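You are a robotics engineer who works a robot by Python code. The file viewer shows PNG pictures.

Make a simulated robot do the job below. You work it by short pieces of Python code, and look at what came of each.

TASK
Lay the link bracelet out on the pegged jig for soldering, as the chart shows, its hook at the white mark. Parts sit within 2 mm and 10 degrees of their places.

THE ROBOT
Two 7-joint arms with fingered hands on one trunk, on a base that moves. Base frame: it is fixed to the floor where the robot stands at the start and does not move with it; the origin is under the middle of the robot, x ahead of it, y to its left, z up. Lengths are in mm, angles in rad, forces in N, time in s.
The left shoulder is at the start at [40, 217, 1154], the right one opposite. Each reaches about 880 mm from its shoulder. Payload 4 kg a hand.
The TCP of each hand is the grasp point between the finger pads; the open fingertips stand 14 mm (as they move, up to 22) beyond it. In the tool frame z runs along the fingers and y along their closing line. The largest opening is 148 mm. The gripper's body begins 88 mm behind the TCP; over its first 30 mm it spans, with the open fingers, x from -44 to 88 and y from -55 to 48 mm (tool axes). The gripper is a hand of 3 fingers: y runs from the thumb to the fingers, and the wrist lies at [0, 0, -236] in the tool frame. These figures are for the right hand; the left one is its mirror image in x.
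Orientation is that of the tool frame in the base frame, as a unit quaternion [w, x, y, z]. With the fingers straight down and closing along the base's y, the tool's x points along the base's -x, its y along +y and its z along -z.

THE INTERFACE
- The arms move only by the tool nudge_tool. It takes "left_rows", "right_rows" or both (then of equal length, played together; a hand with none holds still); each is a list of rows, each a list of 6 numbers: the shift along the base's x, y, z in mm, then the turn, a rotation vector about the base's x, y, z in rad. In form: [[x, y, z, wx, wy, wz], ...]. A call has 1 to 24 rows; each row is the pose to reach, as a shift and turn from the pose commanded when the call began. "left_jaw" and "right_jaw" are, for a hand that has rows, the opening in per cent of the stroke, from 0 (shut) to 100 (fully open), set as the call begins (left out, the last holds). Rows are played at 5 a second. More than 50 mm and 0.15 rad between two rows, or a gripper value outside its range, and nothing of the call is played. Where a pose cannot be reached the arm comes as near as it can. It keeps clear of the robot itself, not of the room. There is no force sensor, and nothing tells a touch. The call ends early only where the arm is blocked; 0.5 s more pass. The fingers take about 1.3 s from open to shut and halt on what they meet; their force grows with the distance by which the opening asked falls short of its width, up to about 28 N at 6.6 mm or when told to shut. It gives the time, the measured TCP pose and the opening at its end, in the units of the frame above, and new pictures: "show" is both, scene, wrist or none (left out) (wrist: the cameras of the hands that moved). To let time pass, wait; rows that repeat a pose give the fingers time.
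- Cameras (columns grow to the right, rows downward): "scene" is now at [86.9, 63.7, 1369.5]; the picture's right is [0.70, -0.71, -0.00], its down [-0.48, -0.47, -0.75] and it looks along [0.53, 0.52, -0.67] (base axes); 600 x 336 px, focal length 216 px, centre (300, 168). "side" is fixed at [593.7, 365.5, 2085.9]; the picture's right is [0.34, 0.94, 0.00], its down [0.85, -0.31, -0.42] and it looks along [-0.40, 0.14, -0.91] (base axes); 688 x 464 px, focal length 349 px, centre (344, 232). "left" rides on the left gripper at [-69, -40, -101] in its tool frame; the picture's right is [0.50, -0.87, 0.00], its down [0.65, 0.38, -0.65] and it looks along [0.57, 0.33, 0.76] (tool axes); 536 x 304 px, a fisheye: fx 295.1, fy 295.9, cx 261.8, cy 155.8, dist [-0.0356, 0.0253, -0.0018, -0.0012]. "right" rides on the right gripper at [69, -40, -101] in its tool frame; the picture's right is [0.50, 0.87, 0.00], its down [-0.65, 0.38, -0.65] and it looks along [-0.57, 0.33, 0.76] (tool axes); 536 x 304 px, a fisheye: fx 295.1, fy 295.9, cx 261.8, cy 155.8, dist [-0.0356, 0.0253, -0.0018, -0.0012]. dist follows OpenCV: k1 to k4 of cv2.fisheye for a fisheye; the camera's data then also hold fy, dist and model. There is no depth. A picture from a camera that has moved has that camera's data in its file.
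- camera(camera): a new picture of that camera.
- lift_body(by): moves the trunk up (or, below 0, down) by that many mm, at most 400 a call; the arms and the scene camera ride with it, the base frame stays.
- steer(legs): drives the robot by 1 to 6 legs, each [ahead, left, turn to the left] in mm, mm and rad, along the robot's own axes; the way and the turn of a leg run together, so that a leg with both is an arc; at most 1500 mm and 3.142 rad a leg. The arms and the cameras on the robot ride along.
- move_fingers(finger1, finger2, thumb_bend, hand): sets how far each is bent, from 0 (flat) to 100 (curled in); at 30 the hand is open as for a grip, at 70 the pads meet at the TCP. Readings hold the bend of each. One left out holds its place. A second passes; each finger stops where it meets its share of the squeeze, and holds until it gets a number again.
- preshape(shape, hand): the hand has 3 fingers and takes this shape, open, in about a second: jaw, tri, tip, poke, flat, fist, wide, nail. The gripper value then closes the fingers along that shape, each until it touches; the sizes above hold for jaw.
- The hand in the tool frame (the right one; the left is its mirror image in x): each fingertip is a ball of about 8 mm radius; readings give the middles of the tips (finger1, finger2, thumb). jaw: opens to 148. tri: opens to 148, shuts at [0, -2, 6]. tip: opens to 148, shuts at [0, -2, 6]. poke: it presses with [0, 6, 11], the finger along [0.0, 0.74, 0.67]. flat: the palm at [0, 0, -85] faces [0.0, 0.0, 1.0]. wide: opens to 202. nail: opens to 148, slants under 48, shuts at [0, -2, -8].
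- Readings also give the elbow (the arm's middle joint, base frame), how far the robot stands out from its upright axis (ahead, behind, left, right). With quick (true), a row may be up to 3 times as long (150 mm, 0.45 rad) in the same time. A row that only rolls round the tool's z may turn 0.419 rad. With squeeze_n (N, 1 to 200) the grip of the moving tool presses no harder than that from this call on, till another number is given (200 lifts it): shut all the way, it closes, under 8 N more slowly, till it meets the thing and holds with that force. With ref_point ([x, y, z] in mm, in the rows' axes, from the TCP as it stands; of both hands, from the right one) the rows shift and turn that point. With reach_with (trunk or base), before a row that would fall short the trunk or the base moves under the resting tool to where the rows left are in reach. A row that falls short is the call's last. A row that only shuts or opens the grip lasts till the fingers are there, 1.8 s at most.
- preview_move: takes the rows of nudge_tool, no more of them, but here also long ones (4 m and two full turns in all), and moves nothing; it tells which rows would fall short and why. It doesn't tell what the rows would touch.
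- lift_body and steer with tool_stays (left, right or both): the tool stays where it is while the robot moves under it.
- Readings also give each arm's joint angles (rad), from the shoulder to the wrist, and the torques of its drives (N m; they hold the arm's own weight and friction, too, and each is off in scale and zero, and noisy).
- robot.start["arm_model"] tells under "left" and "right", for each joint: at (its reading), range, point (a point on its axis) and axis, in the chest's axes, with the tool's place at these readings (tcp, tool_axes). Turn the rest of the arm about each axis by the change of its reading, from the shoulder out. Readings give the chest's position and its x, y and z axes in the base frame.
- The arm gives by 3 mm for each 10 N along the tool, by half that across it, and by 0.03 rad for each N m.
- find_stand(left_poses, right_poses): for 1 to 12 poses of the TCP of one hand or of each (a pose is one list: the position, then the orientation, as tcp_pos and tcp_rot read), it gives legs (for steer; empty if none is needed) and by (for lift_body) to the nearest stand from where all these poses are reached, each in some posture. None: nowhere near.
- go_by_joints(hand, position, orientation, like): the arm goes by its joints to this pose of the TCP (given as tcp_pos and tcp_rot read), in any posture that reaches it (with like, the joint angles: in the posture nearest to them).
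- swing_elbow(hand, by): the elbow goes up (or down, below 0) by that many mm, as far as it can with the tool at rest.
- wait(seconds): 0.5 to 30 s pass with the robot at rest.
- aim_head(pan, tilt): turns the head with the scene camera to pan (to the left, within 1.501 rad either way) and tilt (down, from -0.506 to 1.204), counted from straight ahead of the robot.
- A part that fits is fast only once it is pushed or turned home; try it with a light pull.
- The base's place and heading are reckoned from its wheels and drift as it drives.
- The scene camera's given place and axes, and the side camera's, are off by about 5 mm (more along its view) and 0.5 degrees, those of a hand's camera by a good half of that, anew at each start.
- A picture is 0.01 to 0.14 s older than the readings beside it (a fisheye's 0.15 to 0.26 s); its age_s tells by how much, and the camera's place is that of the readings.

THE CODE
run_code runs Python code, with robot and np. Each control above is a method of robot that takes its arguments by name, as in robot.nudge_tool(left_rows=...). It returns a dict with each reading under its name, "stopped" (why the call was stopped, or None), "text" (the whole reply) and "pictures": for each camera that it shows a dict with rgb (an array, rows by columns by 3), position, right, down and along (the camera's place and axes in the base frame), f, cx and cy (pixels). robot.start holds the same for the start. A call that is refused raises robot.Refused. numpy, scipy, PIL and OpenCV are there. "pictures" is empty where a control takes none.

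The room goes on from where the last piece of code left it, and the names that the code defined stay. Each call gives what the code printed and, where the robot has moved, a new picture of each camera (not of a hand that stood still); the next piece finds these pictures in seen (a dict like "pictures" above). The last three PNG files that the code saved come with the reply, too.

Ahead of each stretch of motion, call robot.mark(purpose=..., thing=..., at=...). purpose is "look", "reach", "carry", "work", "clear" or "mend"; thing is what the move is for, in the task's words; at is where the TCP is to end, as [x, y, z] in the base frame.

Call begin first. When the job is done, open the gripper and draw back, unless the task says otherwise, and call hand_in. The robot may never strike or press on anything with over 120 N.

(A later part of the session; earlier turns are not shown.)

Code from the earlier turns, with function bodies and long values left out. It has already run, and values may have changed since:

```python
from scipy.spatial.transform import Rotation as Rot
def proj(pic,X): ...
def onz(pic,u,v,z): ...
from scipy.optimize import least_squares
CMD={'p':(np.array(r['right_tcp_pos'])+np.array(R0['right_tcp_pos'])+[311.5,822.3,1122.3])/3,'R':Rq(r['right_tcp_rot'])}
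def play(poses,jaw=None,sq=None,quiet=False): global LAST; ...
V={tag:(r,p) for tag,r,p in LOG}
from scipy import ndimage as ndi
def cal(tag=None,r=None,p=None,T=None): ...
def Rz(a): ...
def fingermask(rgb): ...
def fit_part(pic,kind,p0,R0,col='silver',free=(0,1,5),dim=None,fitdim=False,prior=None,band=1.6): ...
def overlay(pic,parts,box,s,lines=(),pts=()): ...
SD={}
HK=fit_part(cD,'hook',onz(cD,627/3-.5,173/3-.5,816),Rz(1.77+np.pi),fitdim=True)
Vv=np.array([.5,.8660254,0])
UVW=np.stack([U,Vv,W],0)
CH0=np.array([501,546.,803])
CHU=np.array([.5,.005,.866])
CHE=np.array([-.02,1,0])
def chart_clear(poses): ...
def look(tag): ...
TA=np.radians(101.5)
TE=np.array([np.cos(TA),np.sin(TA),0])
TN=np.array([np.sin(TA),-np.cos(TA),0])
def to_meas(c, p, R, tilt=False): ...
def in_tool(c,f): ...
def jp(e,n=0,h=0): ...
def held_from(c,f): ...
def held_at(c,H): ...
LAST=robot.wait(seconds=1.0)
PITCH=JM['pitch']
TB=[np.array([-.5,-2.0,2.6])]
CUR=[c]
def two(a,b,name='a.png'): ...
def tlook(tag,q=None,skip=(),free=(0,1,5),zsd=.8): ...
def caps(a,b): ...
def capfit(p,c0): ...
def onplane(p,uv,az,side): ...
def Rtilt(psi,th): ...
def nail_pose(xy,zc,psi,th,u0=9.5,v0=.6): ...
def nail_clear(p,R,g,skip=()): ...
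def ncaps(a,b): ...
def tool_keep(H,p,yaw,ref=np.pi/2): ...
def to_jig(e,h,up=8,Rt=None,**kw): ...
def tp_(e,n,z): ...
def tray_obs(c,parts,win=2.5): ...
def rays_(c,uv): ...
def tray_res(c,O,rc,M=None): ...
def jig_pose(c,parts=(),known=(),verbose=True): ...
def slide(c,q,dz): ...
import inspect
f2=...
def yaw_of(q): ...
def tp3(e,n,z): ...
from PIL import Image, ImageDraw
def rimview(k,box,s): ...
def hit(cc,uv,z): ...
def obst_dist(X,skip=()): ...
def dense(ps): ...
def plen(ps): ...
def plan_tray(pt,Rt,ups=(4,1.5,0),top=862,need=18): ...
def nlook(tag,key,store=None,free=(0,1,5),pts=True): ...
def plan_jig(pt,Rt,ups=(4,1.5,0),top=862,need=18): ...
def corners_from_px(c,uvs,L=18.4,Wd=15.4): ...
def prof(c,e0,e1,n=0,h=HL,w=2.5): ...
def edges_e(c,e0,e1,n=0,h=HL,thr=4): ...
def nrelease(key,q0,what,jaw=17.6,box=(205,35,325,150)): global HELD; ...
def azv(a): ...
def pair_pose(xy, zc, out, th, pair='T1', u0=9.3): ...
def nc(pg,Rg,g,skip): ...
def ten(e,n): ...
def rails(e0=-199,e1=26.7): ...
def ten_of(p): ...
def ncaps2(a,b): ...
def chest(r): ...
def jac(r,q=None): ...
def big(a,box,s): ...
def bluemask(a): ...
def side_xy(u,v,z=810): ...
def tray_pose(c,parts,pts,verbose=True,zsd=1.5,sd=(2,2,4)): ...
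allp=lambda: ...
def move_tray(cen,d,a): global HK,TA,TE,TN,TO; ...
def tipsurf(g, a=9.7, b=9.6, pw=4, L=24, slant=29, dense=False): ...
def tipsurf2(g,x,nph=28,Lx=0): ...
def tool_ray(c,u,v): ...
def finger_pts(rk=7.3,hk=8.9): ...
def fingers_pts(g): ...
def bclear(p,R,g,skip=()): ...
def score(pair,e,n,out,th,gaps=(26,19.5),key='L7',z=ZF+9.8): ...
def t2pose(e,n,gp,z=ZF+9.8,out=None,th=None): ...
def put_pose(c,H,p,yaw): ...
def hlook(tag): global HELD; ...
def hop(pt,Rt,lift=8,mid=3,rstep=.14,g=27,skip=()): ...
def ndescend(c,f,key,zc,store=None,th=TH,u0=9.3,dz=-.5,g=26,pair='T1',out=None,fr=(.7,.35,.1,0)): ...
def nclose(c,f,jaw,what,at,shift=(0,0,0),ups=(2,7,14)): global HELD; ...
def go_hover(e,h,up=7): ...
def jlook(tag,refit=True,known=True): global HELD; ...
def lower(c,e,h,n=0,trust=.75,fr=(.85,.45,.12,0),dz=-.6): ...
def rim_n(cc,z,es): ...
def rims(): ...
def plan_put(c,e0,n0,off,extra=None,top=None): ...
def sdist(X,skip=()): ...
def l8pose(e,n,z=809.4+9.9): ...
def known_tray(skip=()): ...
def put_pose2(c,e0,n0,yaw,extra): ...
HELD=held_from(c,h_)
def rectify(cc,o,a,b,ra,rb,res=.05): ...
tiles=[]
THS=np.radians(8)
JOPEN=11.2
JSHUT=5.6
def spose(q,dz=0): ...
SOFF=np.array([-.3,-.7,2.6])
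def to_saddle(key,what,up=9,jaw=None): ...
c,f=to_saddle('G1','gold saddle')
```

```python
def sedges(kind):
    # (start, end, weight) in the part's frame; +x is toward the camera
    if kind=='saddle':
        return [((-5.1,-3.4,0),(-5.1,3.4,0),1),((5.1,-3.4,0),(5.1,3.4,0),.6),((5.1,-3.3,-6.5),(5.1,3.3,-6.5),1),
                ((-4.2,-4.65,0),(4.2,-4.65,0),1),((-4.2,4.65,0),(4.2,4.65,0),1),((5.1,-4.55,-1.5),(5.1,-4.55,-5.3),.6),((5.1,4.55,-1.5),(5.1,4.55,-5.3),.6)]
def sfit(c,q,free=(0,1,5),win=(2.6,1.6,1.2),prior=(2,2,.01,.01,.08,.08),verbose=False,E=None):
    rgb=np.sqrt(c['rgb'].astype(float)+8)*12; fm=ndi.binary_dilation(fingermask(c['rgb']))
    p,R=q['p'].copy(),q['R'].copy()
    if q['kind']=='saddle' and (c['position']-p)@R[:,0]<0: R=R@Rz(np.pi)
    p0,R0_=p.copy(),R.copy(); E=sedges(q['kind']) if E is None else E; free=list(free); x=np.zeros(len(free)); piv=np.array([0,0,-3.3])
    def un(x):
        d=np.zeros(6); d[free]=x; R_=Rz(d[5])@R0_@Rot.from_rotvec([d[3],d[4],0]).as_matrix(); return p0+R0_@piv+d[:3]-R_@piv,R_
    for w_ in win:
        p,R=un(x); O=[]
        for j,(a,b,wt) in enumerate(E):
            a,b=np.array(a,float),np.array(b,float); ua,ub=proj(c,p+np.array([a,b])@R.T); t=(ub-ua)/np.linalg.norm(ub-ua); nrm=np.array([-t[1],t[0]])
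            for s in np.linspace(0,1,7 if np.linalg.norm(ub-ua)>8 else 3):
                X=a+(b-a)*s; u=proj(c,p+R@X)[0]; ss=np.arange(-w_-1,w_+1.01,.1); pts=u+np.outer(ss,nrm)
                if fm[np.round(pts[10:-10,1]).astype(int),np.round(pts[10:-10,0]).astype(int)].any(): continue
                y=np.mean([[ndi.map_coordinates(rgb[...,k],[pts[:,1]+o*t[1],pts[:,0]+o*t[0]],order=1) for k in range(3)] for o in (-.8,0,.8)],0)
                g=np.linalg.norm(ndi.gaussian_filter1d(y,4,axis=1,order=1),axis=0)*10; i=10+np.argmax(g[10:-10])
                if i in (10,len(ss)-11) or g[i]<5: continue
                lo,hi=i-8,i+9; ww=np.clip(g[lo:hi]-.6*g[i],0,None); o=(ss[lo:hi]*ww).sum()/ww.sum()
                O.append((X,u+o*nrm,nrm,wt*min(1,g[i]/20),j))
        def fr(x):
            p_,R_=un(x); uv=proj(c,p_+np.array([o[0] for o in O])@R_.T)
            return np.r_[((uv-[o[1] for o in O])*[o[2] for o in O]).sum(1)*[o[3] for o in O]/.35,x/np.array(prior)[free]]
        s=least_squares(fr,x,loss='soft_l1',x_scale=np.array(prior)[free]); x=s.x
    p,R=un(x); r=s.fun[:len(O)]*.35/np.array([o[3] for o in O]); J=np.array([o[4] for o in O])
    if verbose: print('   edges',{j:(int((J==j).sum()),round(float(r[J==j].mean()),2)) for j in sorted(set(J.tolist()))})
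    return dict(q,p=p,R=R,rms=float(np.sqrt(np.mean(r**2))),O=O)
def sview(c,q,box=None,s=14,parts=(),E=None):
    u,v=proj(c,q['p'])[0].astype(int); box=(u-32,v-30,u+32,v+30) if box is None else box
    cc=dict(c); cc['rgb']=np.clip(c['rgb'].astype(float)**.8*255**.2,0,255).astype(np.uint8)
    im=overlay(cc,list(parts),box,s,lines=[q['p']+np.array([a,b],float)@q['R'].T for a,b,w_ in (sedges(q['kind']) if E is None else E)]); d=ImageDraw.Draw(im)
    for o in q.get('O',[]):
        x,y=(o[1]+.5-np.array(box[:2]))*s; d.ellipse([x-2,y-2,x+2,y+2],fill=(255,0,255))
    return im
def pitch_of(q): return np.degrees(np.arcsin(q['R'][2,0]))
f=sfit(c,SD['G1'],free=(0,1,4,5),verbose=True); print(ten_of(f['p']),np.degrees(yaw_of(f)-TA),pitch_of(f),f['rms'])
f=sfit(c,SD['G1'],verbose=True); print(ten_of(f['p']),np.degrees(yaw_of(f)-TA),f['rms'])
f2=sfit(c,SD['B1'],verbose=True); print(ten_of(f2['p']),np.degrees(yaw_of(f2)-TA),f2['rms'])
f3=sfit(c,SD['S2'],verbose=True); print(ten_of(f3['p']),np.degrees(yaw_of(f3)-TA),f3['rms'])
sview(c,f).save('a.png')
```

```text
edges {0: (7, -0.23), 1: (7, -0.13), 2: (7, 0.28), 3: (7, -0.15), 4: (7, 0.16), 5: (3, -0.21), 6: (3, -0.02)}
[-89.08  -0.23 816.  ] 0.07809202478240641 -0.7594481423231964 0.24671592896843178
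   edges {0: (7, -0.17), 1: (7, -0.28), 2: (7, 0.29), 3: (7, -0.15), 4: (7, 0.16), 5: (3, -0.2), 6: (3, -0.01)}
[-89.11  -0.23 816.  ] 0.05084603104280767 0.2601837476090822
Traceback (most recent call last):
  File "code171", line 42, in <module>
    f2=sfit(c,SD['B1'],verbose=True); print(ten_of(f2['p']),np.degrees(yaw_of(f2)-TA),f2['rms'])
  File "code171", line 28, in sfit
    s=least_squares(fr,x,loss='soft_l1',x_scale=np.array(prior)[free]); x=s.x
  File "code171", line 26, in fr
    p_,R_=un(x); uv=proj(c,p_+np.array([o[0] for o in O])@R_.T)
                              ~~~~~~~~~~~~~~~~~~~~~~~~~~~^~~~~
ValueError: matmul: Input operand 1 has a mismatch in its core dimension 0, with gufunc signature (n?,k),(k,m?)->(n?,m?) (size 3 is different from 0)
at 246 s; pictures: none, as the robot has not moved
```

```python
src=inspect.getsource(sfit).replace("g[i]<5","g[i]<2").replace("min(1,g[i]/20)","min(1,g[i]/12)").replace("        def fr(x):","        if len(O)<3: return dict(q,rms=99.,O=[])\n        def fr(x):")
exec(src)
for k in ('B1','S2'):
    f2=sfit(c,SD[k],verbose=True); print(k,ten_of(f2['p']),np.degrees(yaw_of(f2)-TA),f2['rms'])
def slook(tag,key):
    c=look(tag); t,R=c['T']; c.update(cal(p=c,T=((t+2*(CMD['p']+TB[0]))/3,R)))
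    c=tray_pose(c,allp(),known_tray((key,))); TB[0]=c['T'][0]-CMD['p']
    f=sfit(c,SD[key],win=(4,2,1.2)); a,b=in_tool(c,f); print('saddle',ten_of(f['p']),'yaw',round(np.degrees(yaw_of(f)-TA),1),'in tool',a,'rms',round(f['rms'],2),len(f['O']),'true-cmd',TB[0]); CUR[0]=c; return c,f
def sdescend(c,f,key,dz=-.6,jaw=None,fr=(.7,.35,.1,0)):
    pg,Rg=pair_pose(f['p'][:2],816+6.3,TA,THS,'T1',7.5)
    p,R=to_meas(c,pg,Rg); p=p+[0,0,dz]; d=p-CMD['p']; print('step',d)
    play([(p+[0,0,-d[2]*a],R) for a in fr],jaw=jaw,quiet=True); TB[0]=TB[0]-[0,0,dz]
    c,f=slook(key+'g',key); print('pose err',ten_of(c['T'][0])-ten_of(pg),LAST['right_finger_gap'],LAST['right_fingertips']); return c,f
c,f=sdescend(c,f,'G1',dz=-.3,jaw=JOPEN)
sview(c,f).save('a.png')
```

```text
B1 [-89.  -39.5 816. ] -1.2722218725854067e-14 99.0
   edges {0: (7, -0.04), 1: (7, 0.1), 3: (7, -0.13), 4: (7, 0.19), 5: (1, -0.4), 6: (1, -0.95)}
S2 [-44.58   0.09 816.  ] -0.5396748713099658 0.2580940356423543
step [ -0.43   0.17 -11.03]
(pictures until still: 4 )
tray fix [ 0.37  0.72 -0.44 -2.04  0.34  7.  ] sd [0.11 0.35 0.24] edges 31 pts 2 rms 0.63
saddle [-89.36  -0.31 816.  ] yaw -1.2 in tool [ 7.73  0.44 -0.53] rms 0.34 33 true-cmd [ 0.06 -0.59  3.12]
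pose err [ 0.39  0.21 -1.5 ] 16.4 [[13.2, 7.6, -8.1], [-14.2, 7.5, -7.6], [-0.3, -15.7, -7.8]]
at 248 s; pictures: scene, right, side, a.png
```

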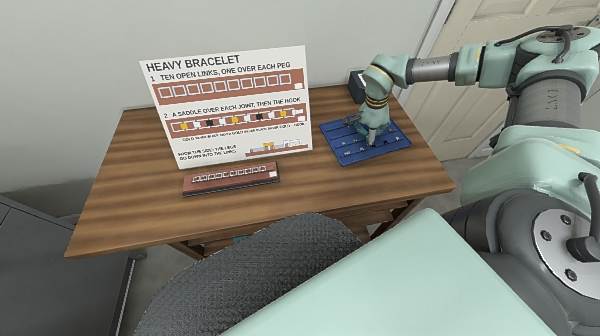

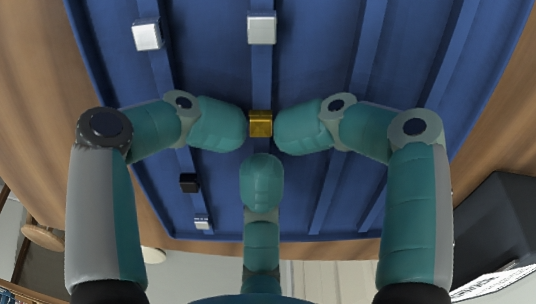

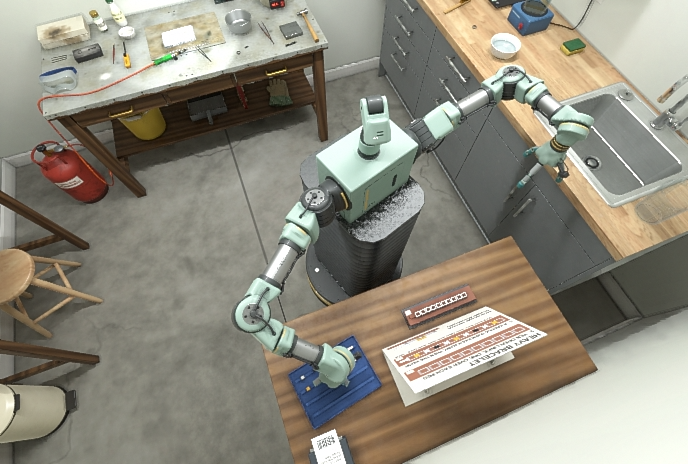

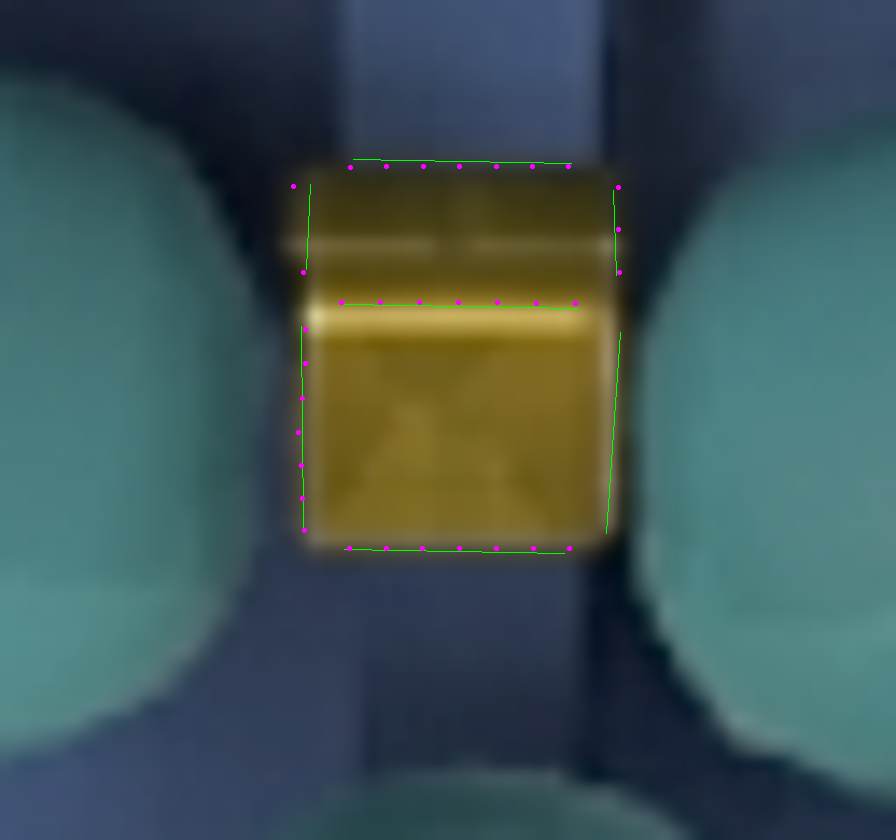

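```python
def sclose(c,f,key,what,at,shift=(0,0,0),jaw=None):
    global HELD
    p=CMD['p']+np.array(shift,float); R=CMD['R']
    play([(p,R)],jaw=JSHUT if jaw is None else jaw,sq=5,quiet=True); SD[key]=dict(SD[key],p=f['p'],R=f['R'])
    c1,f1=slook(key+'c',key); print(LAST['right_finger_gap'],LAST['right_fingertips'],'read-cmd',np.array(LAST['right_tcp_pos'])-CMD['p'])
    return c1,f1
print('read-cmd',np.array(LAST['right_tcp_pos'])-CMD['p'])
c1,f1=sclose(c,f,'G1','gold saddle',None,shift=(0,0,1.0))
g=sfit(c1,f1,free=(0,1,4,5),verbose=True); print(pitch_of(g))
sview(c1,f1).save('a.png')
```

```text
read-cmd [-0.76 -1.78  1.91]
tray fix [-0.02  0.43  0.19 -2.09  0.05  6.67] sd [0.1  0.36 0.23] edges 27 pts 2 rms 0.58
saddle [-90.94  -0.49 816.  ] yaw 3.4 in tool [6.05 0.69 0.12] rms 0.51 7 true-cmd [-0.41 -0.5   2.52]
8.7 [[9.6, 6.6, -9.1], [-6.8, 3.8, -11.1], [0.2, -12.4, -7.9]] read-cmd [-1.26 -1.48  1.31]
   edges {0: (2, 0.22), 1: (4, -0.16), 2: (2, -0.39), 5: (1, 0.0)}
-1.3772012914480118
at 250 s; pictures: scene, right, side, a.png
```

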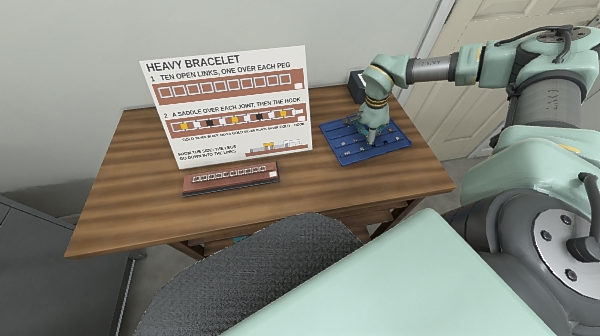

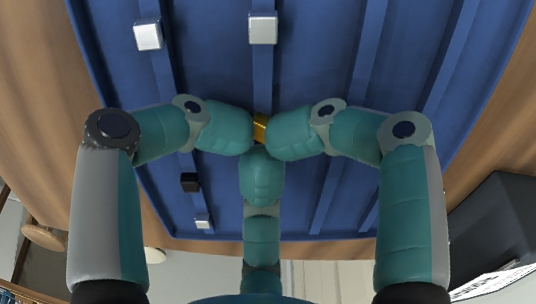

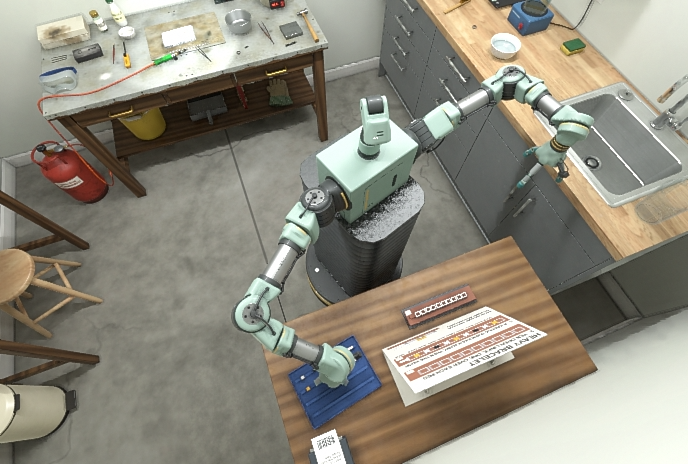

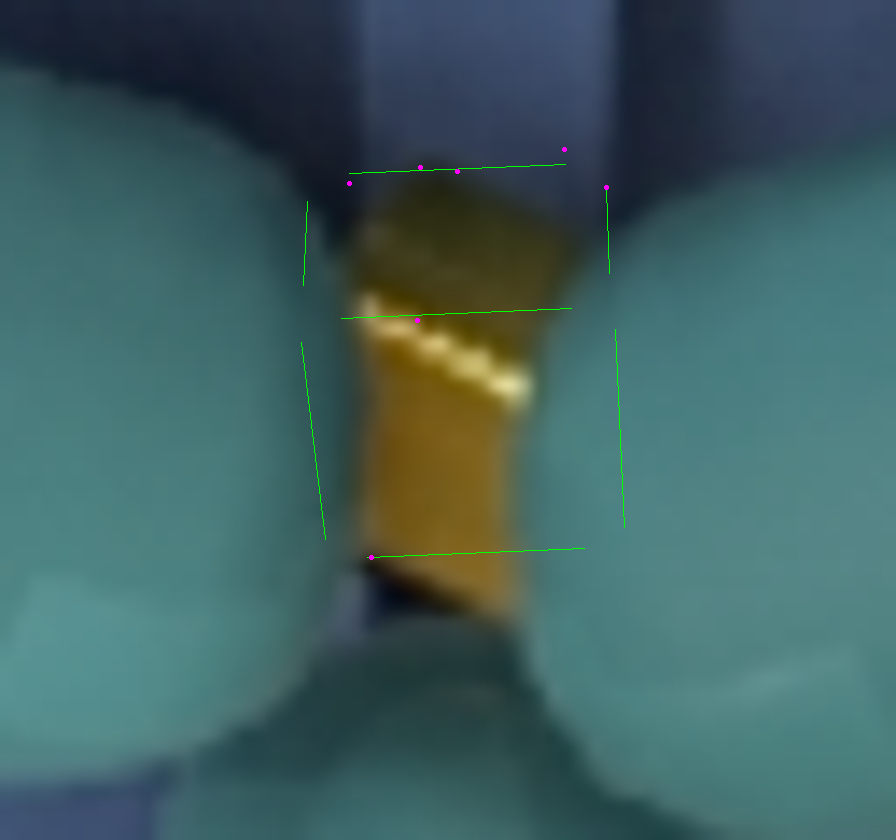

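```python
LAST=robot.wait(seconds=1.5)
c1b=look('G1w'); print(LAST['right_finger_gap'],LAST['right_fingertips'],LAST['right_bend'])
two(overlay(c1,[],(170,85,350,185),5),overlay(c1b,[],(170,85,350,185),5))
for k in list(V)[-60:]:
    if k[-1] in 'cl' or k.endswith(('hover','lift')): r=V[k][0]; print(k,r['time'],r['right_finger_gap'],r['right_bend'],[(round(float(np.hypot(*t_[:2])),1),t_[2]) for t_ in r['right_fingertips']])
```

```text
(pictures until still: 5 )
8.6 [[7.8, 6.3, -9.3], [-9.4, 4.7, -9.1], [0.2, -12.4, -7.9]] [73.0, 73.0, 61.0]
81rel 159.5 25.4 [68.0, 69.0, 56.0] [(20.9, -8.2), (20.9, -8.6), (19.9, -7.6)]
88L7c 173.4 20.0 [72.0, 70.0, 58.0] [(14.7, -9.7), (19.0, -7.7), (18.8, -7.7)]
89L7l 174.5 20.0 [72.0, 70.0, 58.0] [(14.7, -9.7), (19.0, -7.7), (18.8, -7.7)]
95c 182.4 16.1 [71.0, 74.0, 59.0] [(16.6, -8.3), (12.3, -11.3), (16.5, -8.0)]
96l 183.7 15.9 [71.0, 73.0, 59.0] [(16.1, -7.7), (11.3, -10.2), (16.5, -8.0)]
97hover 187.2 15.6 [71.0, 72.0, 59.0] [(16.1, -7.7), (15.0, -9.1), (17.1, -7.5)]
98hover 187.2 15.6 [71.0, 72.0, 59.0] [(16.1, -7.7), (15.0, -9.1), (17.1, -7.5)]
101rel 191.0 27.0 [68.0, 68.0, 56.0] [(21.5, -7.8), (20.9, -7.3), (22.4, -8.3)]
105L9c 198.2 20.7 [72.0, 70.0, 57.0] [(15.6, -10.0), (18.0, -8.1), (19.4, -9.0)]
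106L9l 199.5 20.7 [72.0, 70.0, 57.0] [(14.8, -9.5), (19.3, -7.7), (19.6, -7.9)]
112c 207.1 18.8 [71.0, 73.0, 58.0] [(15.6, -9.6), (13.2, -10.4), (17.4, -8.5)]
113l 208.4 16.3 [71.0, 74.0, 58.0] [(17.1, -8.1), (12.6, -10.9), (17.3, -7.8)]
114hover 212.1 16.4 [71.0, 73.0, 59.0] [(16.0, -7.9), (12.3, -10.4), (17.3, -7.8)]
117rel 215.3 26.4 [68.0, 69.0, 56.0] [(20.8, -8.0), (20.9, -9.5), (22.4, -8.2)]
120c 221.8 23.5 [70.0, 71.0, 57.0] [(18.5, -9.1), (17.5, -8.3), (18.2, -9.6)]
121l 223.1 19.1 [70.0, 72.0, 57.0] [(18.7, -8.7), (15.1, -8.9), (18.8, -8.3)]
122L8l 223.1 19.1 [70.0, 72.0, 57.0] [(18.7, -8.7), (15.1, -8.9), (18.8, -8.3)]
128c 234.0 17.2 [71.0, 73.0, 59.0] [(16.4, -9.1), (12.5, -11.4), (16.9, -7.6)]
129l 235.1 16.6 [71.0, 73.0, 58.0] [(16.7, -8.2), (12.5, -11.4), (16.9, -7.6)]
130hover 239.1 16.0 [71.0, 73.0, 59.0] [(16.2, -7.2), (12.5, -11.4), (16.9, -7.6)]
134rel 243.3 25.6 [68.0, 69.0, 56.0] [(21.0, -7.9), (20.8, -9.0), (21.0, -8.1)]
137G1c 249.5 8.7 [74.0, 75.0, 61.0] [(11.6, -9.1), (7.8, -11.1), (12.4, -7.9)]
at 251 s; pictures: scene, side, a.png
```

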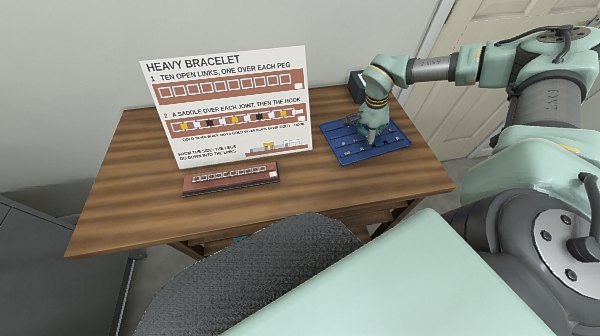

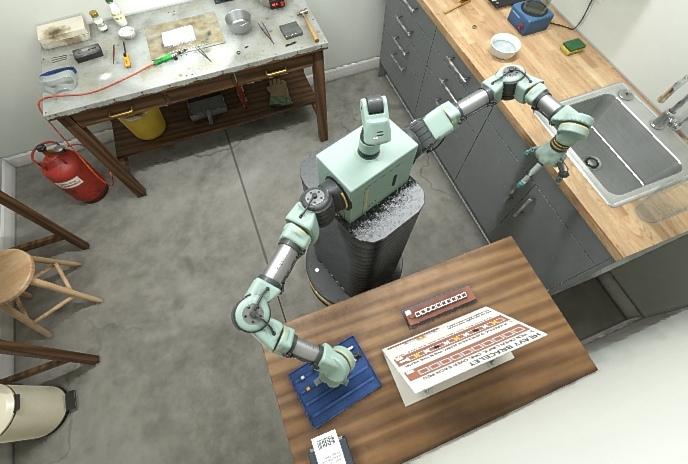

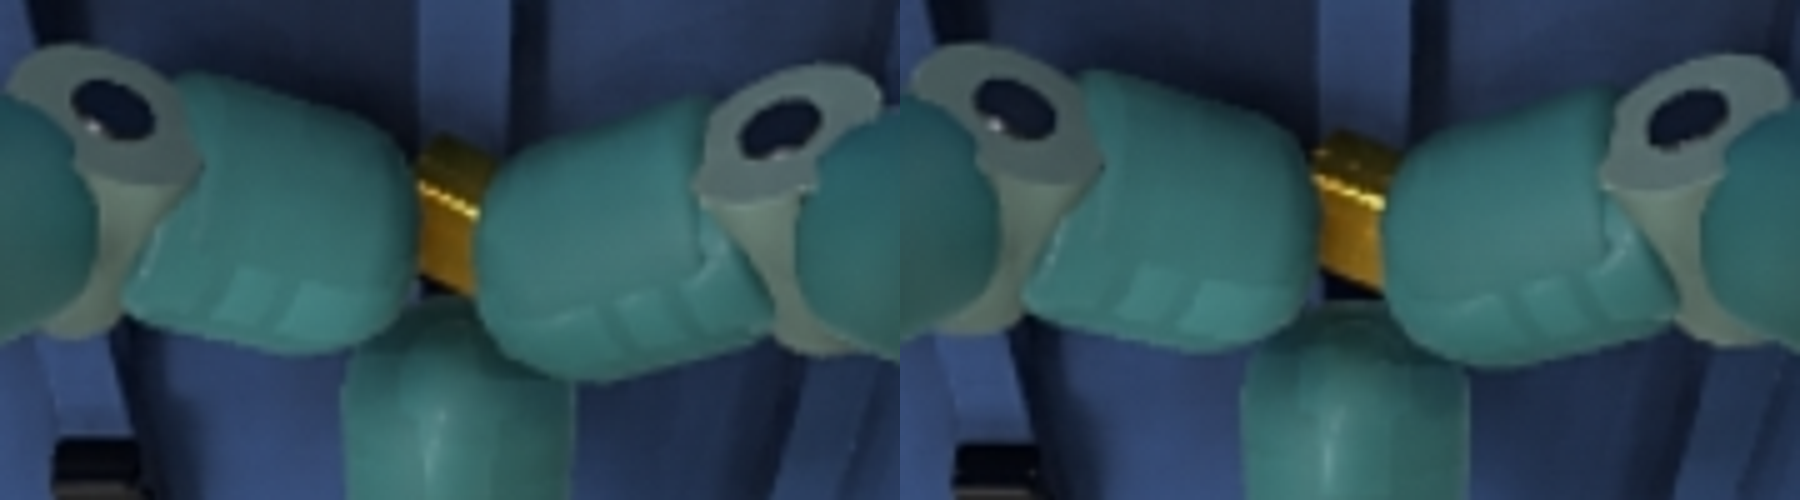

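```python
robot.mark(purpose="mend", thing="gold saddle", at=[float(v) for v in c1['T'][0]+[0,0,-2]])
play([(CMD['p'],CMD['R'])],jaw=12.5)
c=look('G1o'); t,R=c['T']; c.update(cal(p=c,T=((t+2*(CMD['p']+TB[0]))/3,R))); c=tray_pose(c,allp(),known_tray(('G1',))); TB[0]=c['T'][0]-CMD['p']
f0=fit_part(c,'saddle',SD['G1']['p'],Rz(TA-.2),col='gold'); f=sfit(c,dict(SD['G1'],p=f0['p'],R=f0['R']),prior=(2,2,.01,.01,.08,.3),verbose=True)
print(ten_of(f['p']),np.degrees(yaw_of(f)-TA),in_tool(c,f),f['rms'],LAST['right_fingertips'])
sview(c,f).save('a.png')
```

```text
t 252.0 tcp [521.1, 348.5, 815.4] err [-1.36 -1.58  0.91] rot err(mrad) [-7. -3.  0.] gap 17.8 stopped None
(pictures until still: 5 )
tray fix [-0.14  0.89  0.25 -2.04  0.03  7.05] sd [0.1  0.36 0.23] edges 29 pts 2 rms 0.61
   edges {0: (7, -0.05), 1: (6, -0.35), 2: (7, 0.2), 4: (7, -0.09), 6: (3, 0.21)}
[-89.99   1.4  816.  ] -5.970277698519626 (array([ 6.53,  2.59, -0.42]), np.float64(-6.244051649965484)) 0.4754293415523208 [[13.9, 6.6, -7.7], [-14.1, 8.1, -8.9], [0.2, -16.8, -8.5]]
at 252 s; pictures: scene, right, side, a.png
```

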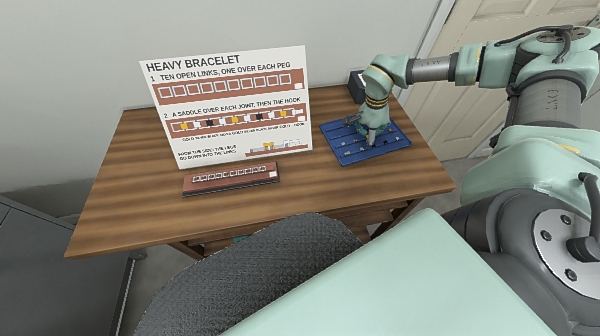

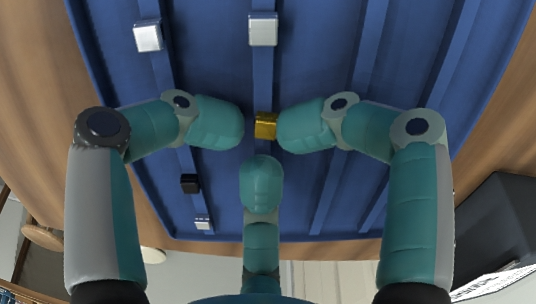

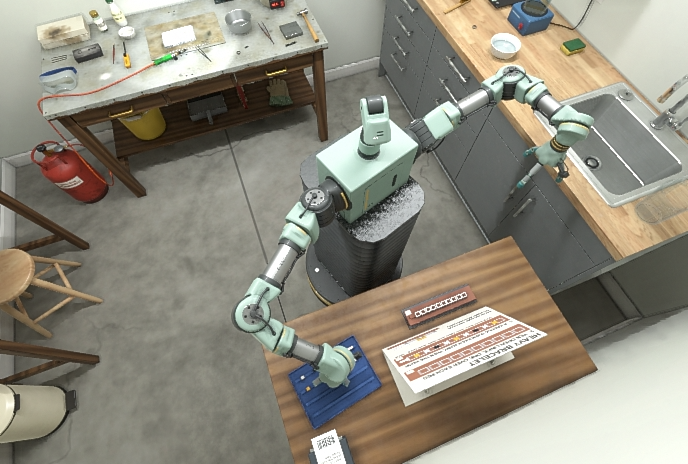

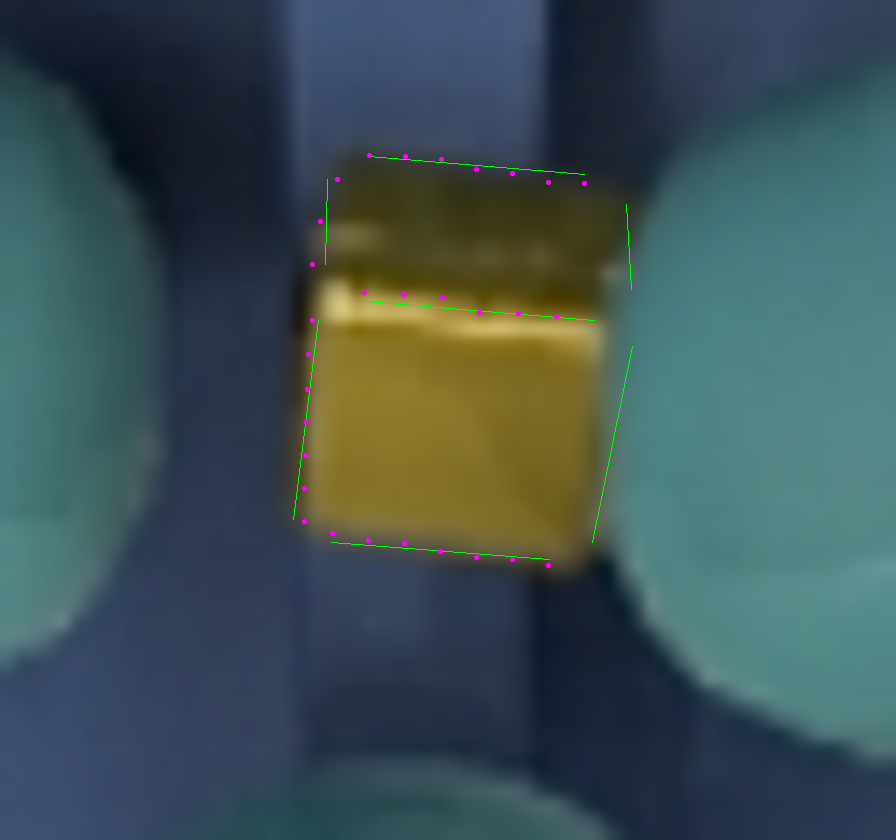

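```python
ST=np.array([8.5,.5,-2.0])
def tool_to(c,f,st=None,dpsi=0):
    st=ST if st is None else st; R=Rz(dpsi)@c['T'][1]; return f['p']-R@(UVW.T@st),R
SD['G1']=dict(SD['G1'],p=f['p']+TN*.4,R=f['R'])
pg,Rg=tool_to(c,SD['G1'],dpsi=np.radians(-3)); print(bclear(pg,Rg,18,('G1',)))
p,R=to_meas(c,pg,Rg); d=p-CMD['p']; print('step',ten_of(p)-ten_of(CMD['p']))
play([(p+[0,0,-d[2]*.8],R),(p,R)])
c,f=slook('G1g','G1'); print(LAST['right_fingertips'])
sview(c,f).save('a.png')
```

```text
{'f1': ('rail2', 5.9, 'S2', 31.8), 'f2': ('rail1', 4.2, 'G2', 3.0), 'th': ('rail1', 4.6, 'B1', 1.2)}
step [-2.14  2.05 -1.27]
t 252.8 tcp [522.9, 347.6, 814.5] err [-1.97 -0.77  1.28] rot err(mrad) [-4.  0. -4.] gap 17.4 stopped None
tray fix [ 0.32  0.88  1.23 -0.25 -2.35 15.16] sd [0.1  0.35 0.19] edges 38 pts 2 rms 0.64
saddle [-89.29   1.71 816.  ] yaw -4.6 in tool [ 8.65  0.47 -1.22] rms 0.25 39 true-cmd [-0.63  0.52  2.81]
[[13.9, 6.6, -7.7], [-14.3, 8.1, -7.7], [0.2, -16.8, -8.5]]
at 253 s; pictures: scene, right, side, a.png
```

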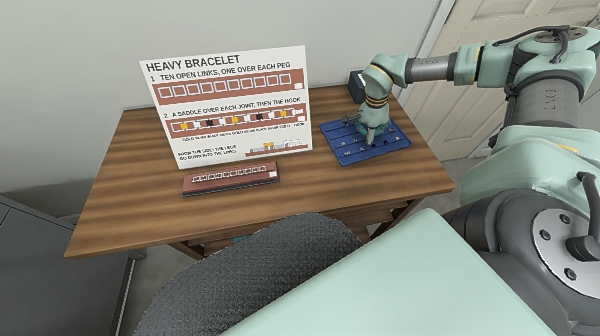

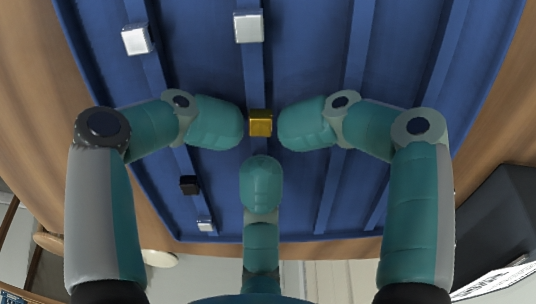

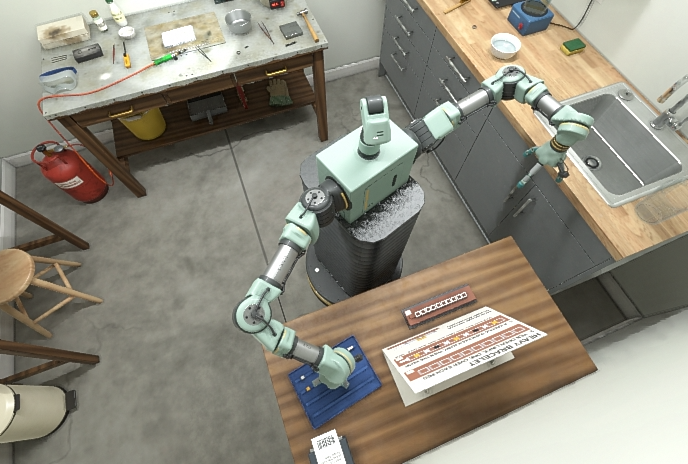

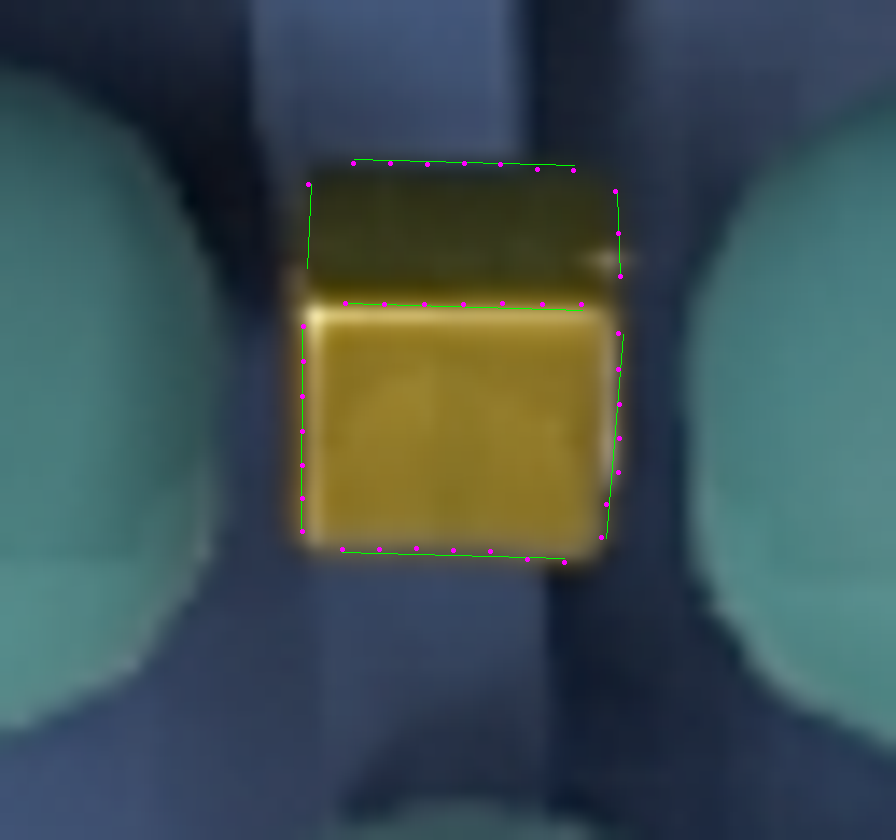

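```python
JSHUT=7.2; SQ=3
SD['G1']=dict(SD['G1'],p=f['p'],R=f['R'])
p=CMD['p']+[0,0,-.7]; R=CMD['R']
play([(p,R),(p,R)],jaw=JSHUT,sq=SQ)
c1,f1=slook('G1c','G1'); print(LAST['right_finger_gap'],LAST['right_fingertips'])
g=sfit(c1,f1,free=(0,1,3,4,5),prior=(2,2,.01,.15,.1,.2),verbose=True); print(np.degrees(yaw_of(g)-TA),g['R'][:,2]@TE,g['R'][:,2]@TN)
sview(c1,g).save('a.png')
```

```text
t 254.6 tcp [522.7, 347.4, 814.4] err [-2.17 -0.97  1.88] rot err(mrad) [-5. -1. -4.] gap 11.7 stopped None
(pictures until still: 8 )
tray fix [ 0.55  0.41  0.55 -2.11 -0.96  6.74] sd [0.1  0.35 0.22] edges 34 pts 2 rms 0.54
saddle [-90.19  -0.27 816.  ] yaw -4.9 in tool [ 7.67 -1.6  -1.78] rms 0.47 17 true-cmd [-0.56  0.41  2.84]
11.7 [[10.5, 6.9, -9.0], [-8.6, 4.9, -9.9], [-0.2, -12.3, -9.1]]
   edges {0: (4, 0.09), 1: (5, 0.02), 2: (7, -0.08), 5: (2, 0.38)}
-3.9046941304481324 0.07050878899344218 -0.01154845865701574
at 255 s; pictures: scene, right, side, a.png
```

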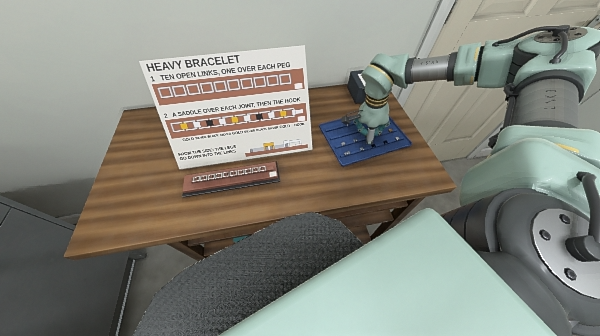

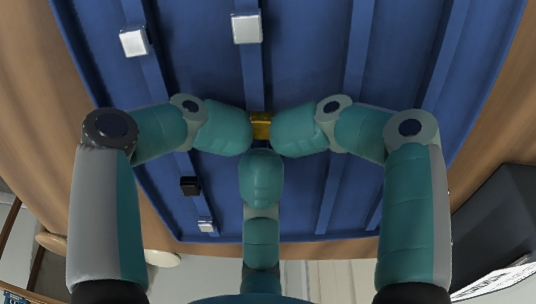

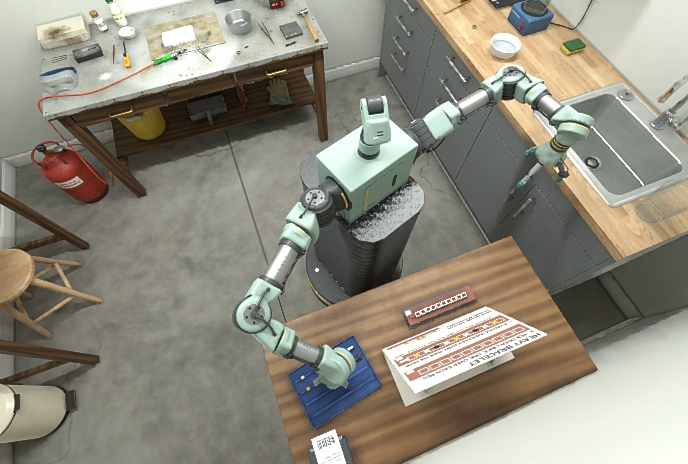

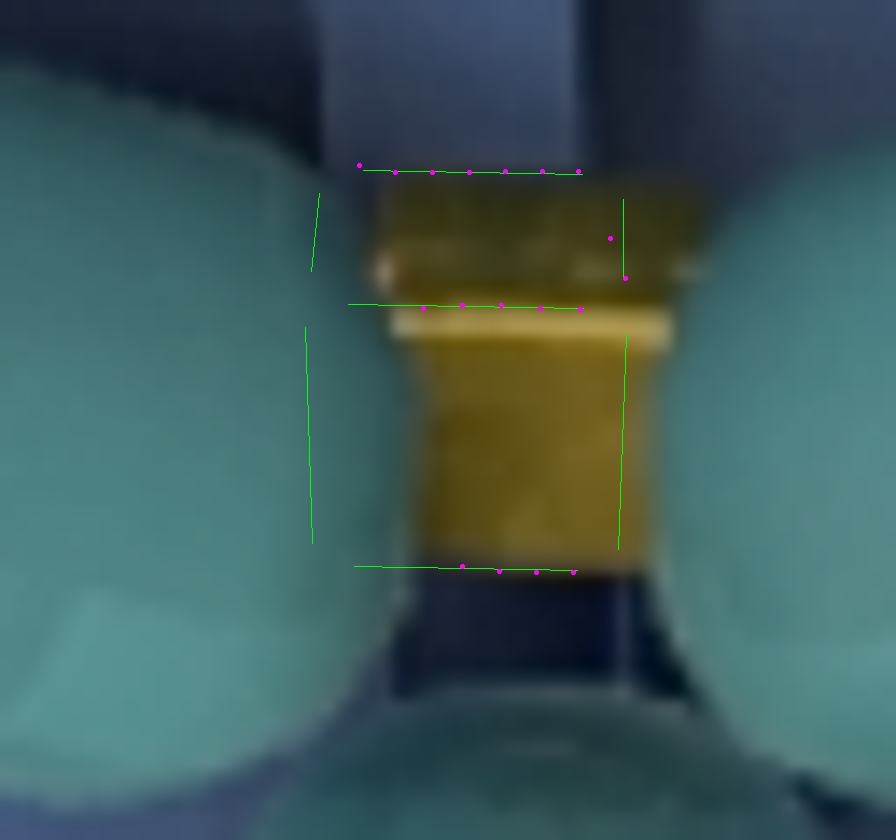

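```python
def gapmid(c,rows=(118,136)):
    x=c['rgb'].astype(float); s=x[...,1]-x[...,0]+.5*np.minimum(x[...,1]-x[...,2],0); best=None; L=[];Rr=[]
    for v in range(*rows):
        y=ndi.gaussian_filter1d(s[v-1:v+2].mean(0),.5); lv=np.median(y[236:243]); rv=np.median(y[280:287]); mid=np.median(y[258:265]); 
        cs=np.arange(244,280,.1); yy=np.interp(cs,np.arange(len(y)),y)
        l=cs[(cs<261)&(yy>(lv+mid)/2)]; r=cs[(cs>261)&(yy>(rv+mid)/2)]
        if len(l) and len(r): L.append(l.max()); Rr.append(r.min())
    return np.percentile(L,80),np.percentile(Rr,20)
def hfit(c,h,pitch=False,verbose=False,usegap=True):
    # held saddle: sideways from the middle of the pinch, the rest from its edges
    h=dict(h)
    if usegap:
        l,r=gapmid(c); u,v=proj(c,h['p'])[0]; X=np.array(onz(c,(l+r)/2,v,h['p'][2])).reshape(-1); h['p']=X
    E=[e for i,e in enumerate(sedges('saddle')) if i not in (3,4)]; E[0]=((-5.1,-2.2,0),(-5.1,2.2,0),1); E[1]=((5.1,-2.8,0),(5.1,2.8,0),.6)
    t,R=c['T']; ax=R@Vv; lat=np.abs(ax[:2])
    g=sfit(c,h,free=(0,1,4,5) if pitch else (0,1,5),prior=(.35+2*lat[1],.35+2*lat[0],.01,.01,.1,.1),E=E,verbose=verbose); return g
f1=hfit(c1,dict(f1,R=f['R']),verbose=True); print(gapmid(c1),in_tool(c1,f1),ten_of(f1['p']))
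HELD=held_from(c1,f1); del SD['G1']
robot.mark(purpose="carry", thing="gold saddle", at=[float(v) for v in jp(8.5*PITCH,0,10)])
play([(p+[0,0,a],R) for a in (2,7,14)])
c2=look('G1l'); h=hfit(c2,held_at(c2,HELD),pitch=True,verbose=True); print(gapmid(c2),in_tool(c2,h),pitch_of(h),LAST['right_fingertips'])
two(sview(c1,f1),sview(c2,h))
```

```text
edges {0: (7, 0.13), 1: (4, -0.46), 2: (7, -0.08), 4: (1, 0.12)}
(np.float64(251.75999999999956), np.float64(269.2999999999986)) (array([ 7.47,  0.18, -1.75]), np.float64(-4.874656952210087)) [-90.49   1.5  816.  ]
t 255.9 tcp [524.7, 348.9, 827.3] err [-0.17  0.53  0.78] rot err(mrad) [-5. -1. -4.] gap 9.3 stopped None
(pictures until still: 6 )
   edges {0: (5, -0.38), 1: (6, -0.23), 2: (7, 0.39), 3: (2, 0.1)}
(np.float64(253.29999999999947), np.float64(268.43999999999863)) (array([ 8.35,  0.5 , -1.88]), np.float64(5.841592957177212)) -2.0762950449378064 [[10.8, 5.8, -7.9], [-10.5, 5.1, -7.1], [-0.1, -11.6, -9.1]]
at 256 s; pictures: scene, right, side, a.png
```

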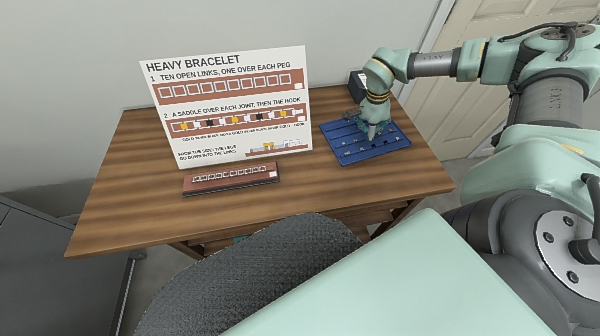

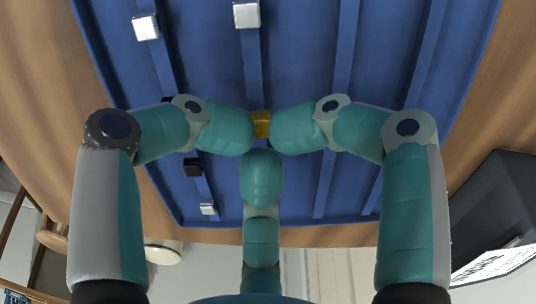

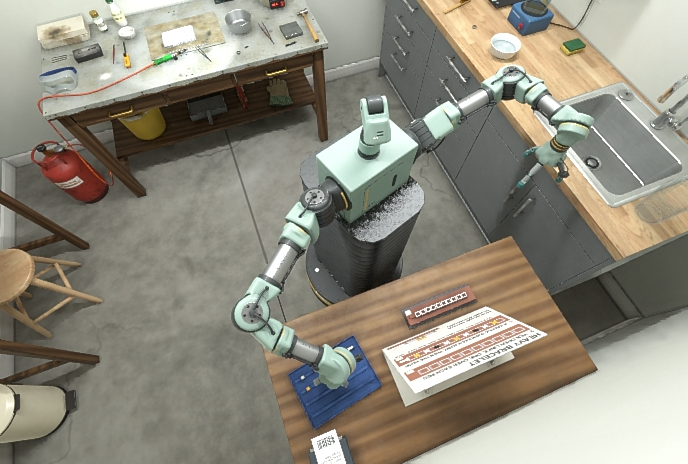

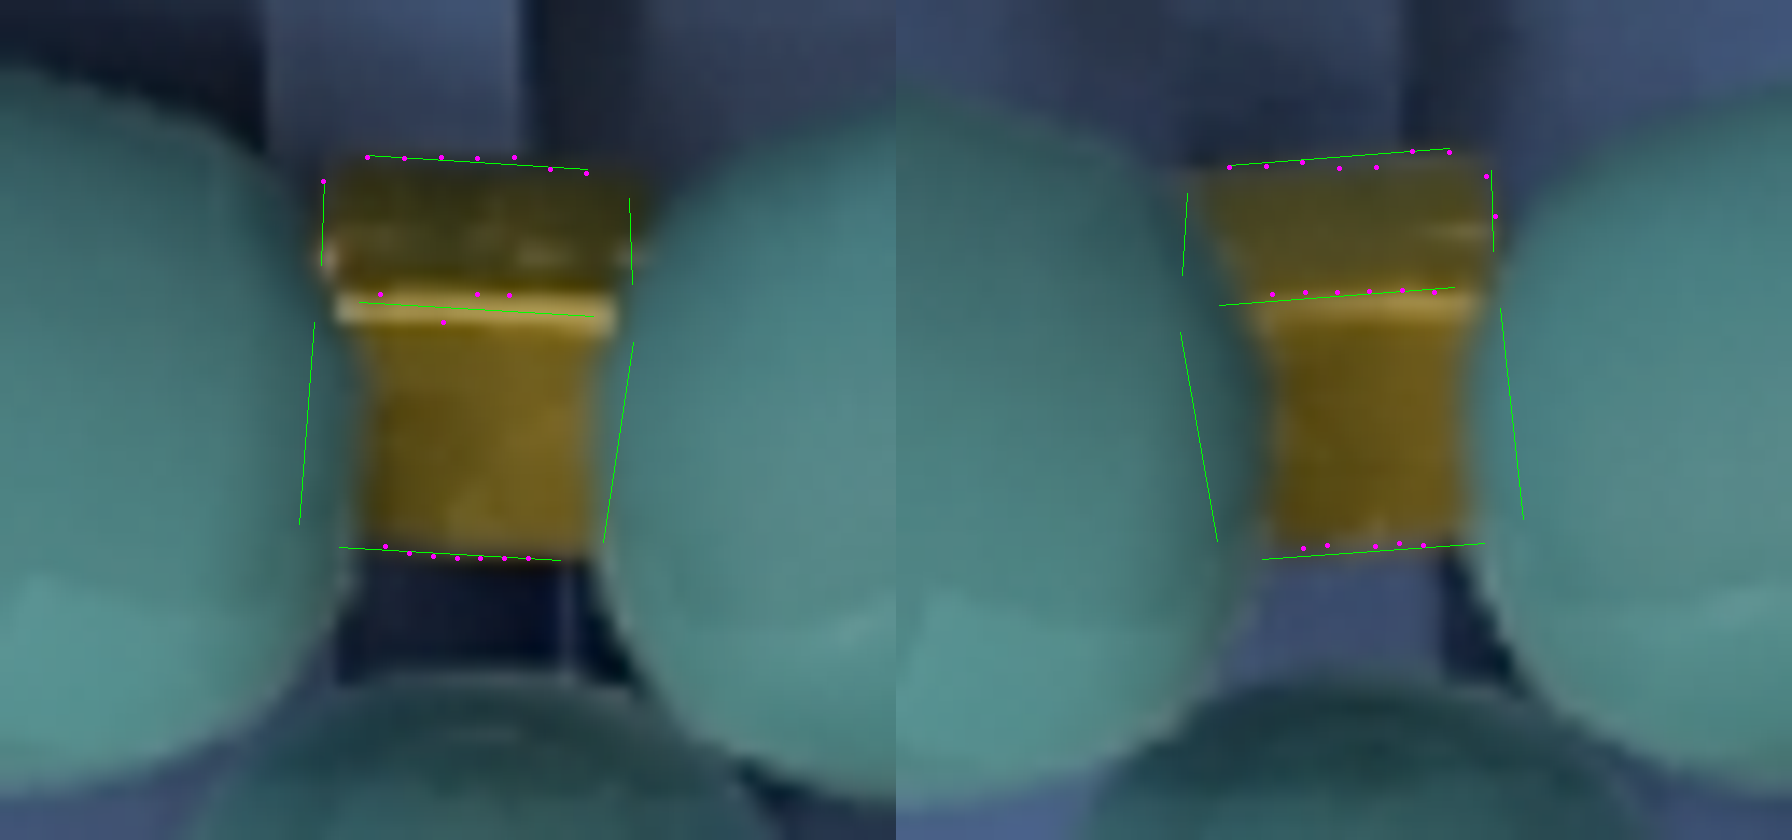

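```python
import time as _t
ims=[]
for i in range(3):
    _t.sleep(1.0); r_=robot.camera(camera='right'); cc=look('G1l2'); h=hfit(cc,held_at(cc,held_from(c2,h)),pitch=True); print(r_.get('time'),np.round(gapmid(cc),1),in_tool(cc,h),round(pitch_of(h),1)); ims.append(sview(cc,h,box=(229,95,293,155),s=10))
W_=Image.new('RGB',(1920,600)); [W_.paste(im,(640*i,0)) for i,im in enumerate(ims)]; W_.save('a.png')
```

```text
(pictures until still: 4 )
None [253.4 268.4] (array([ 8.42,  0.42, -1.89]), np.float64(4.716975515390928)) -1.4
(pictures until still: 12 )
None [253.3 268.5] (array([ 8.4 ,  0.39, -1.89]), np.float64(4.394082271282558)) -1.4
(pictures until still: 11 )
None [253.3 268.4] (array([ 8.4 ,  0.39, -1.89]), np.float64(4.356977922620385)) -1.5
at 256 s; pictures: a.png
```

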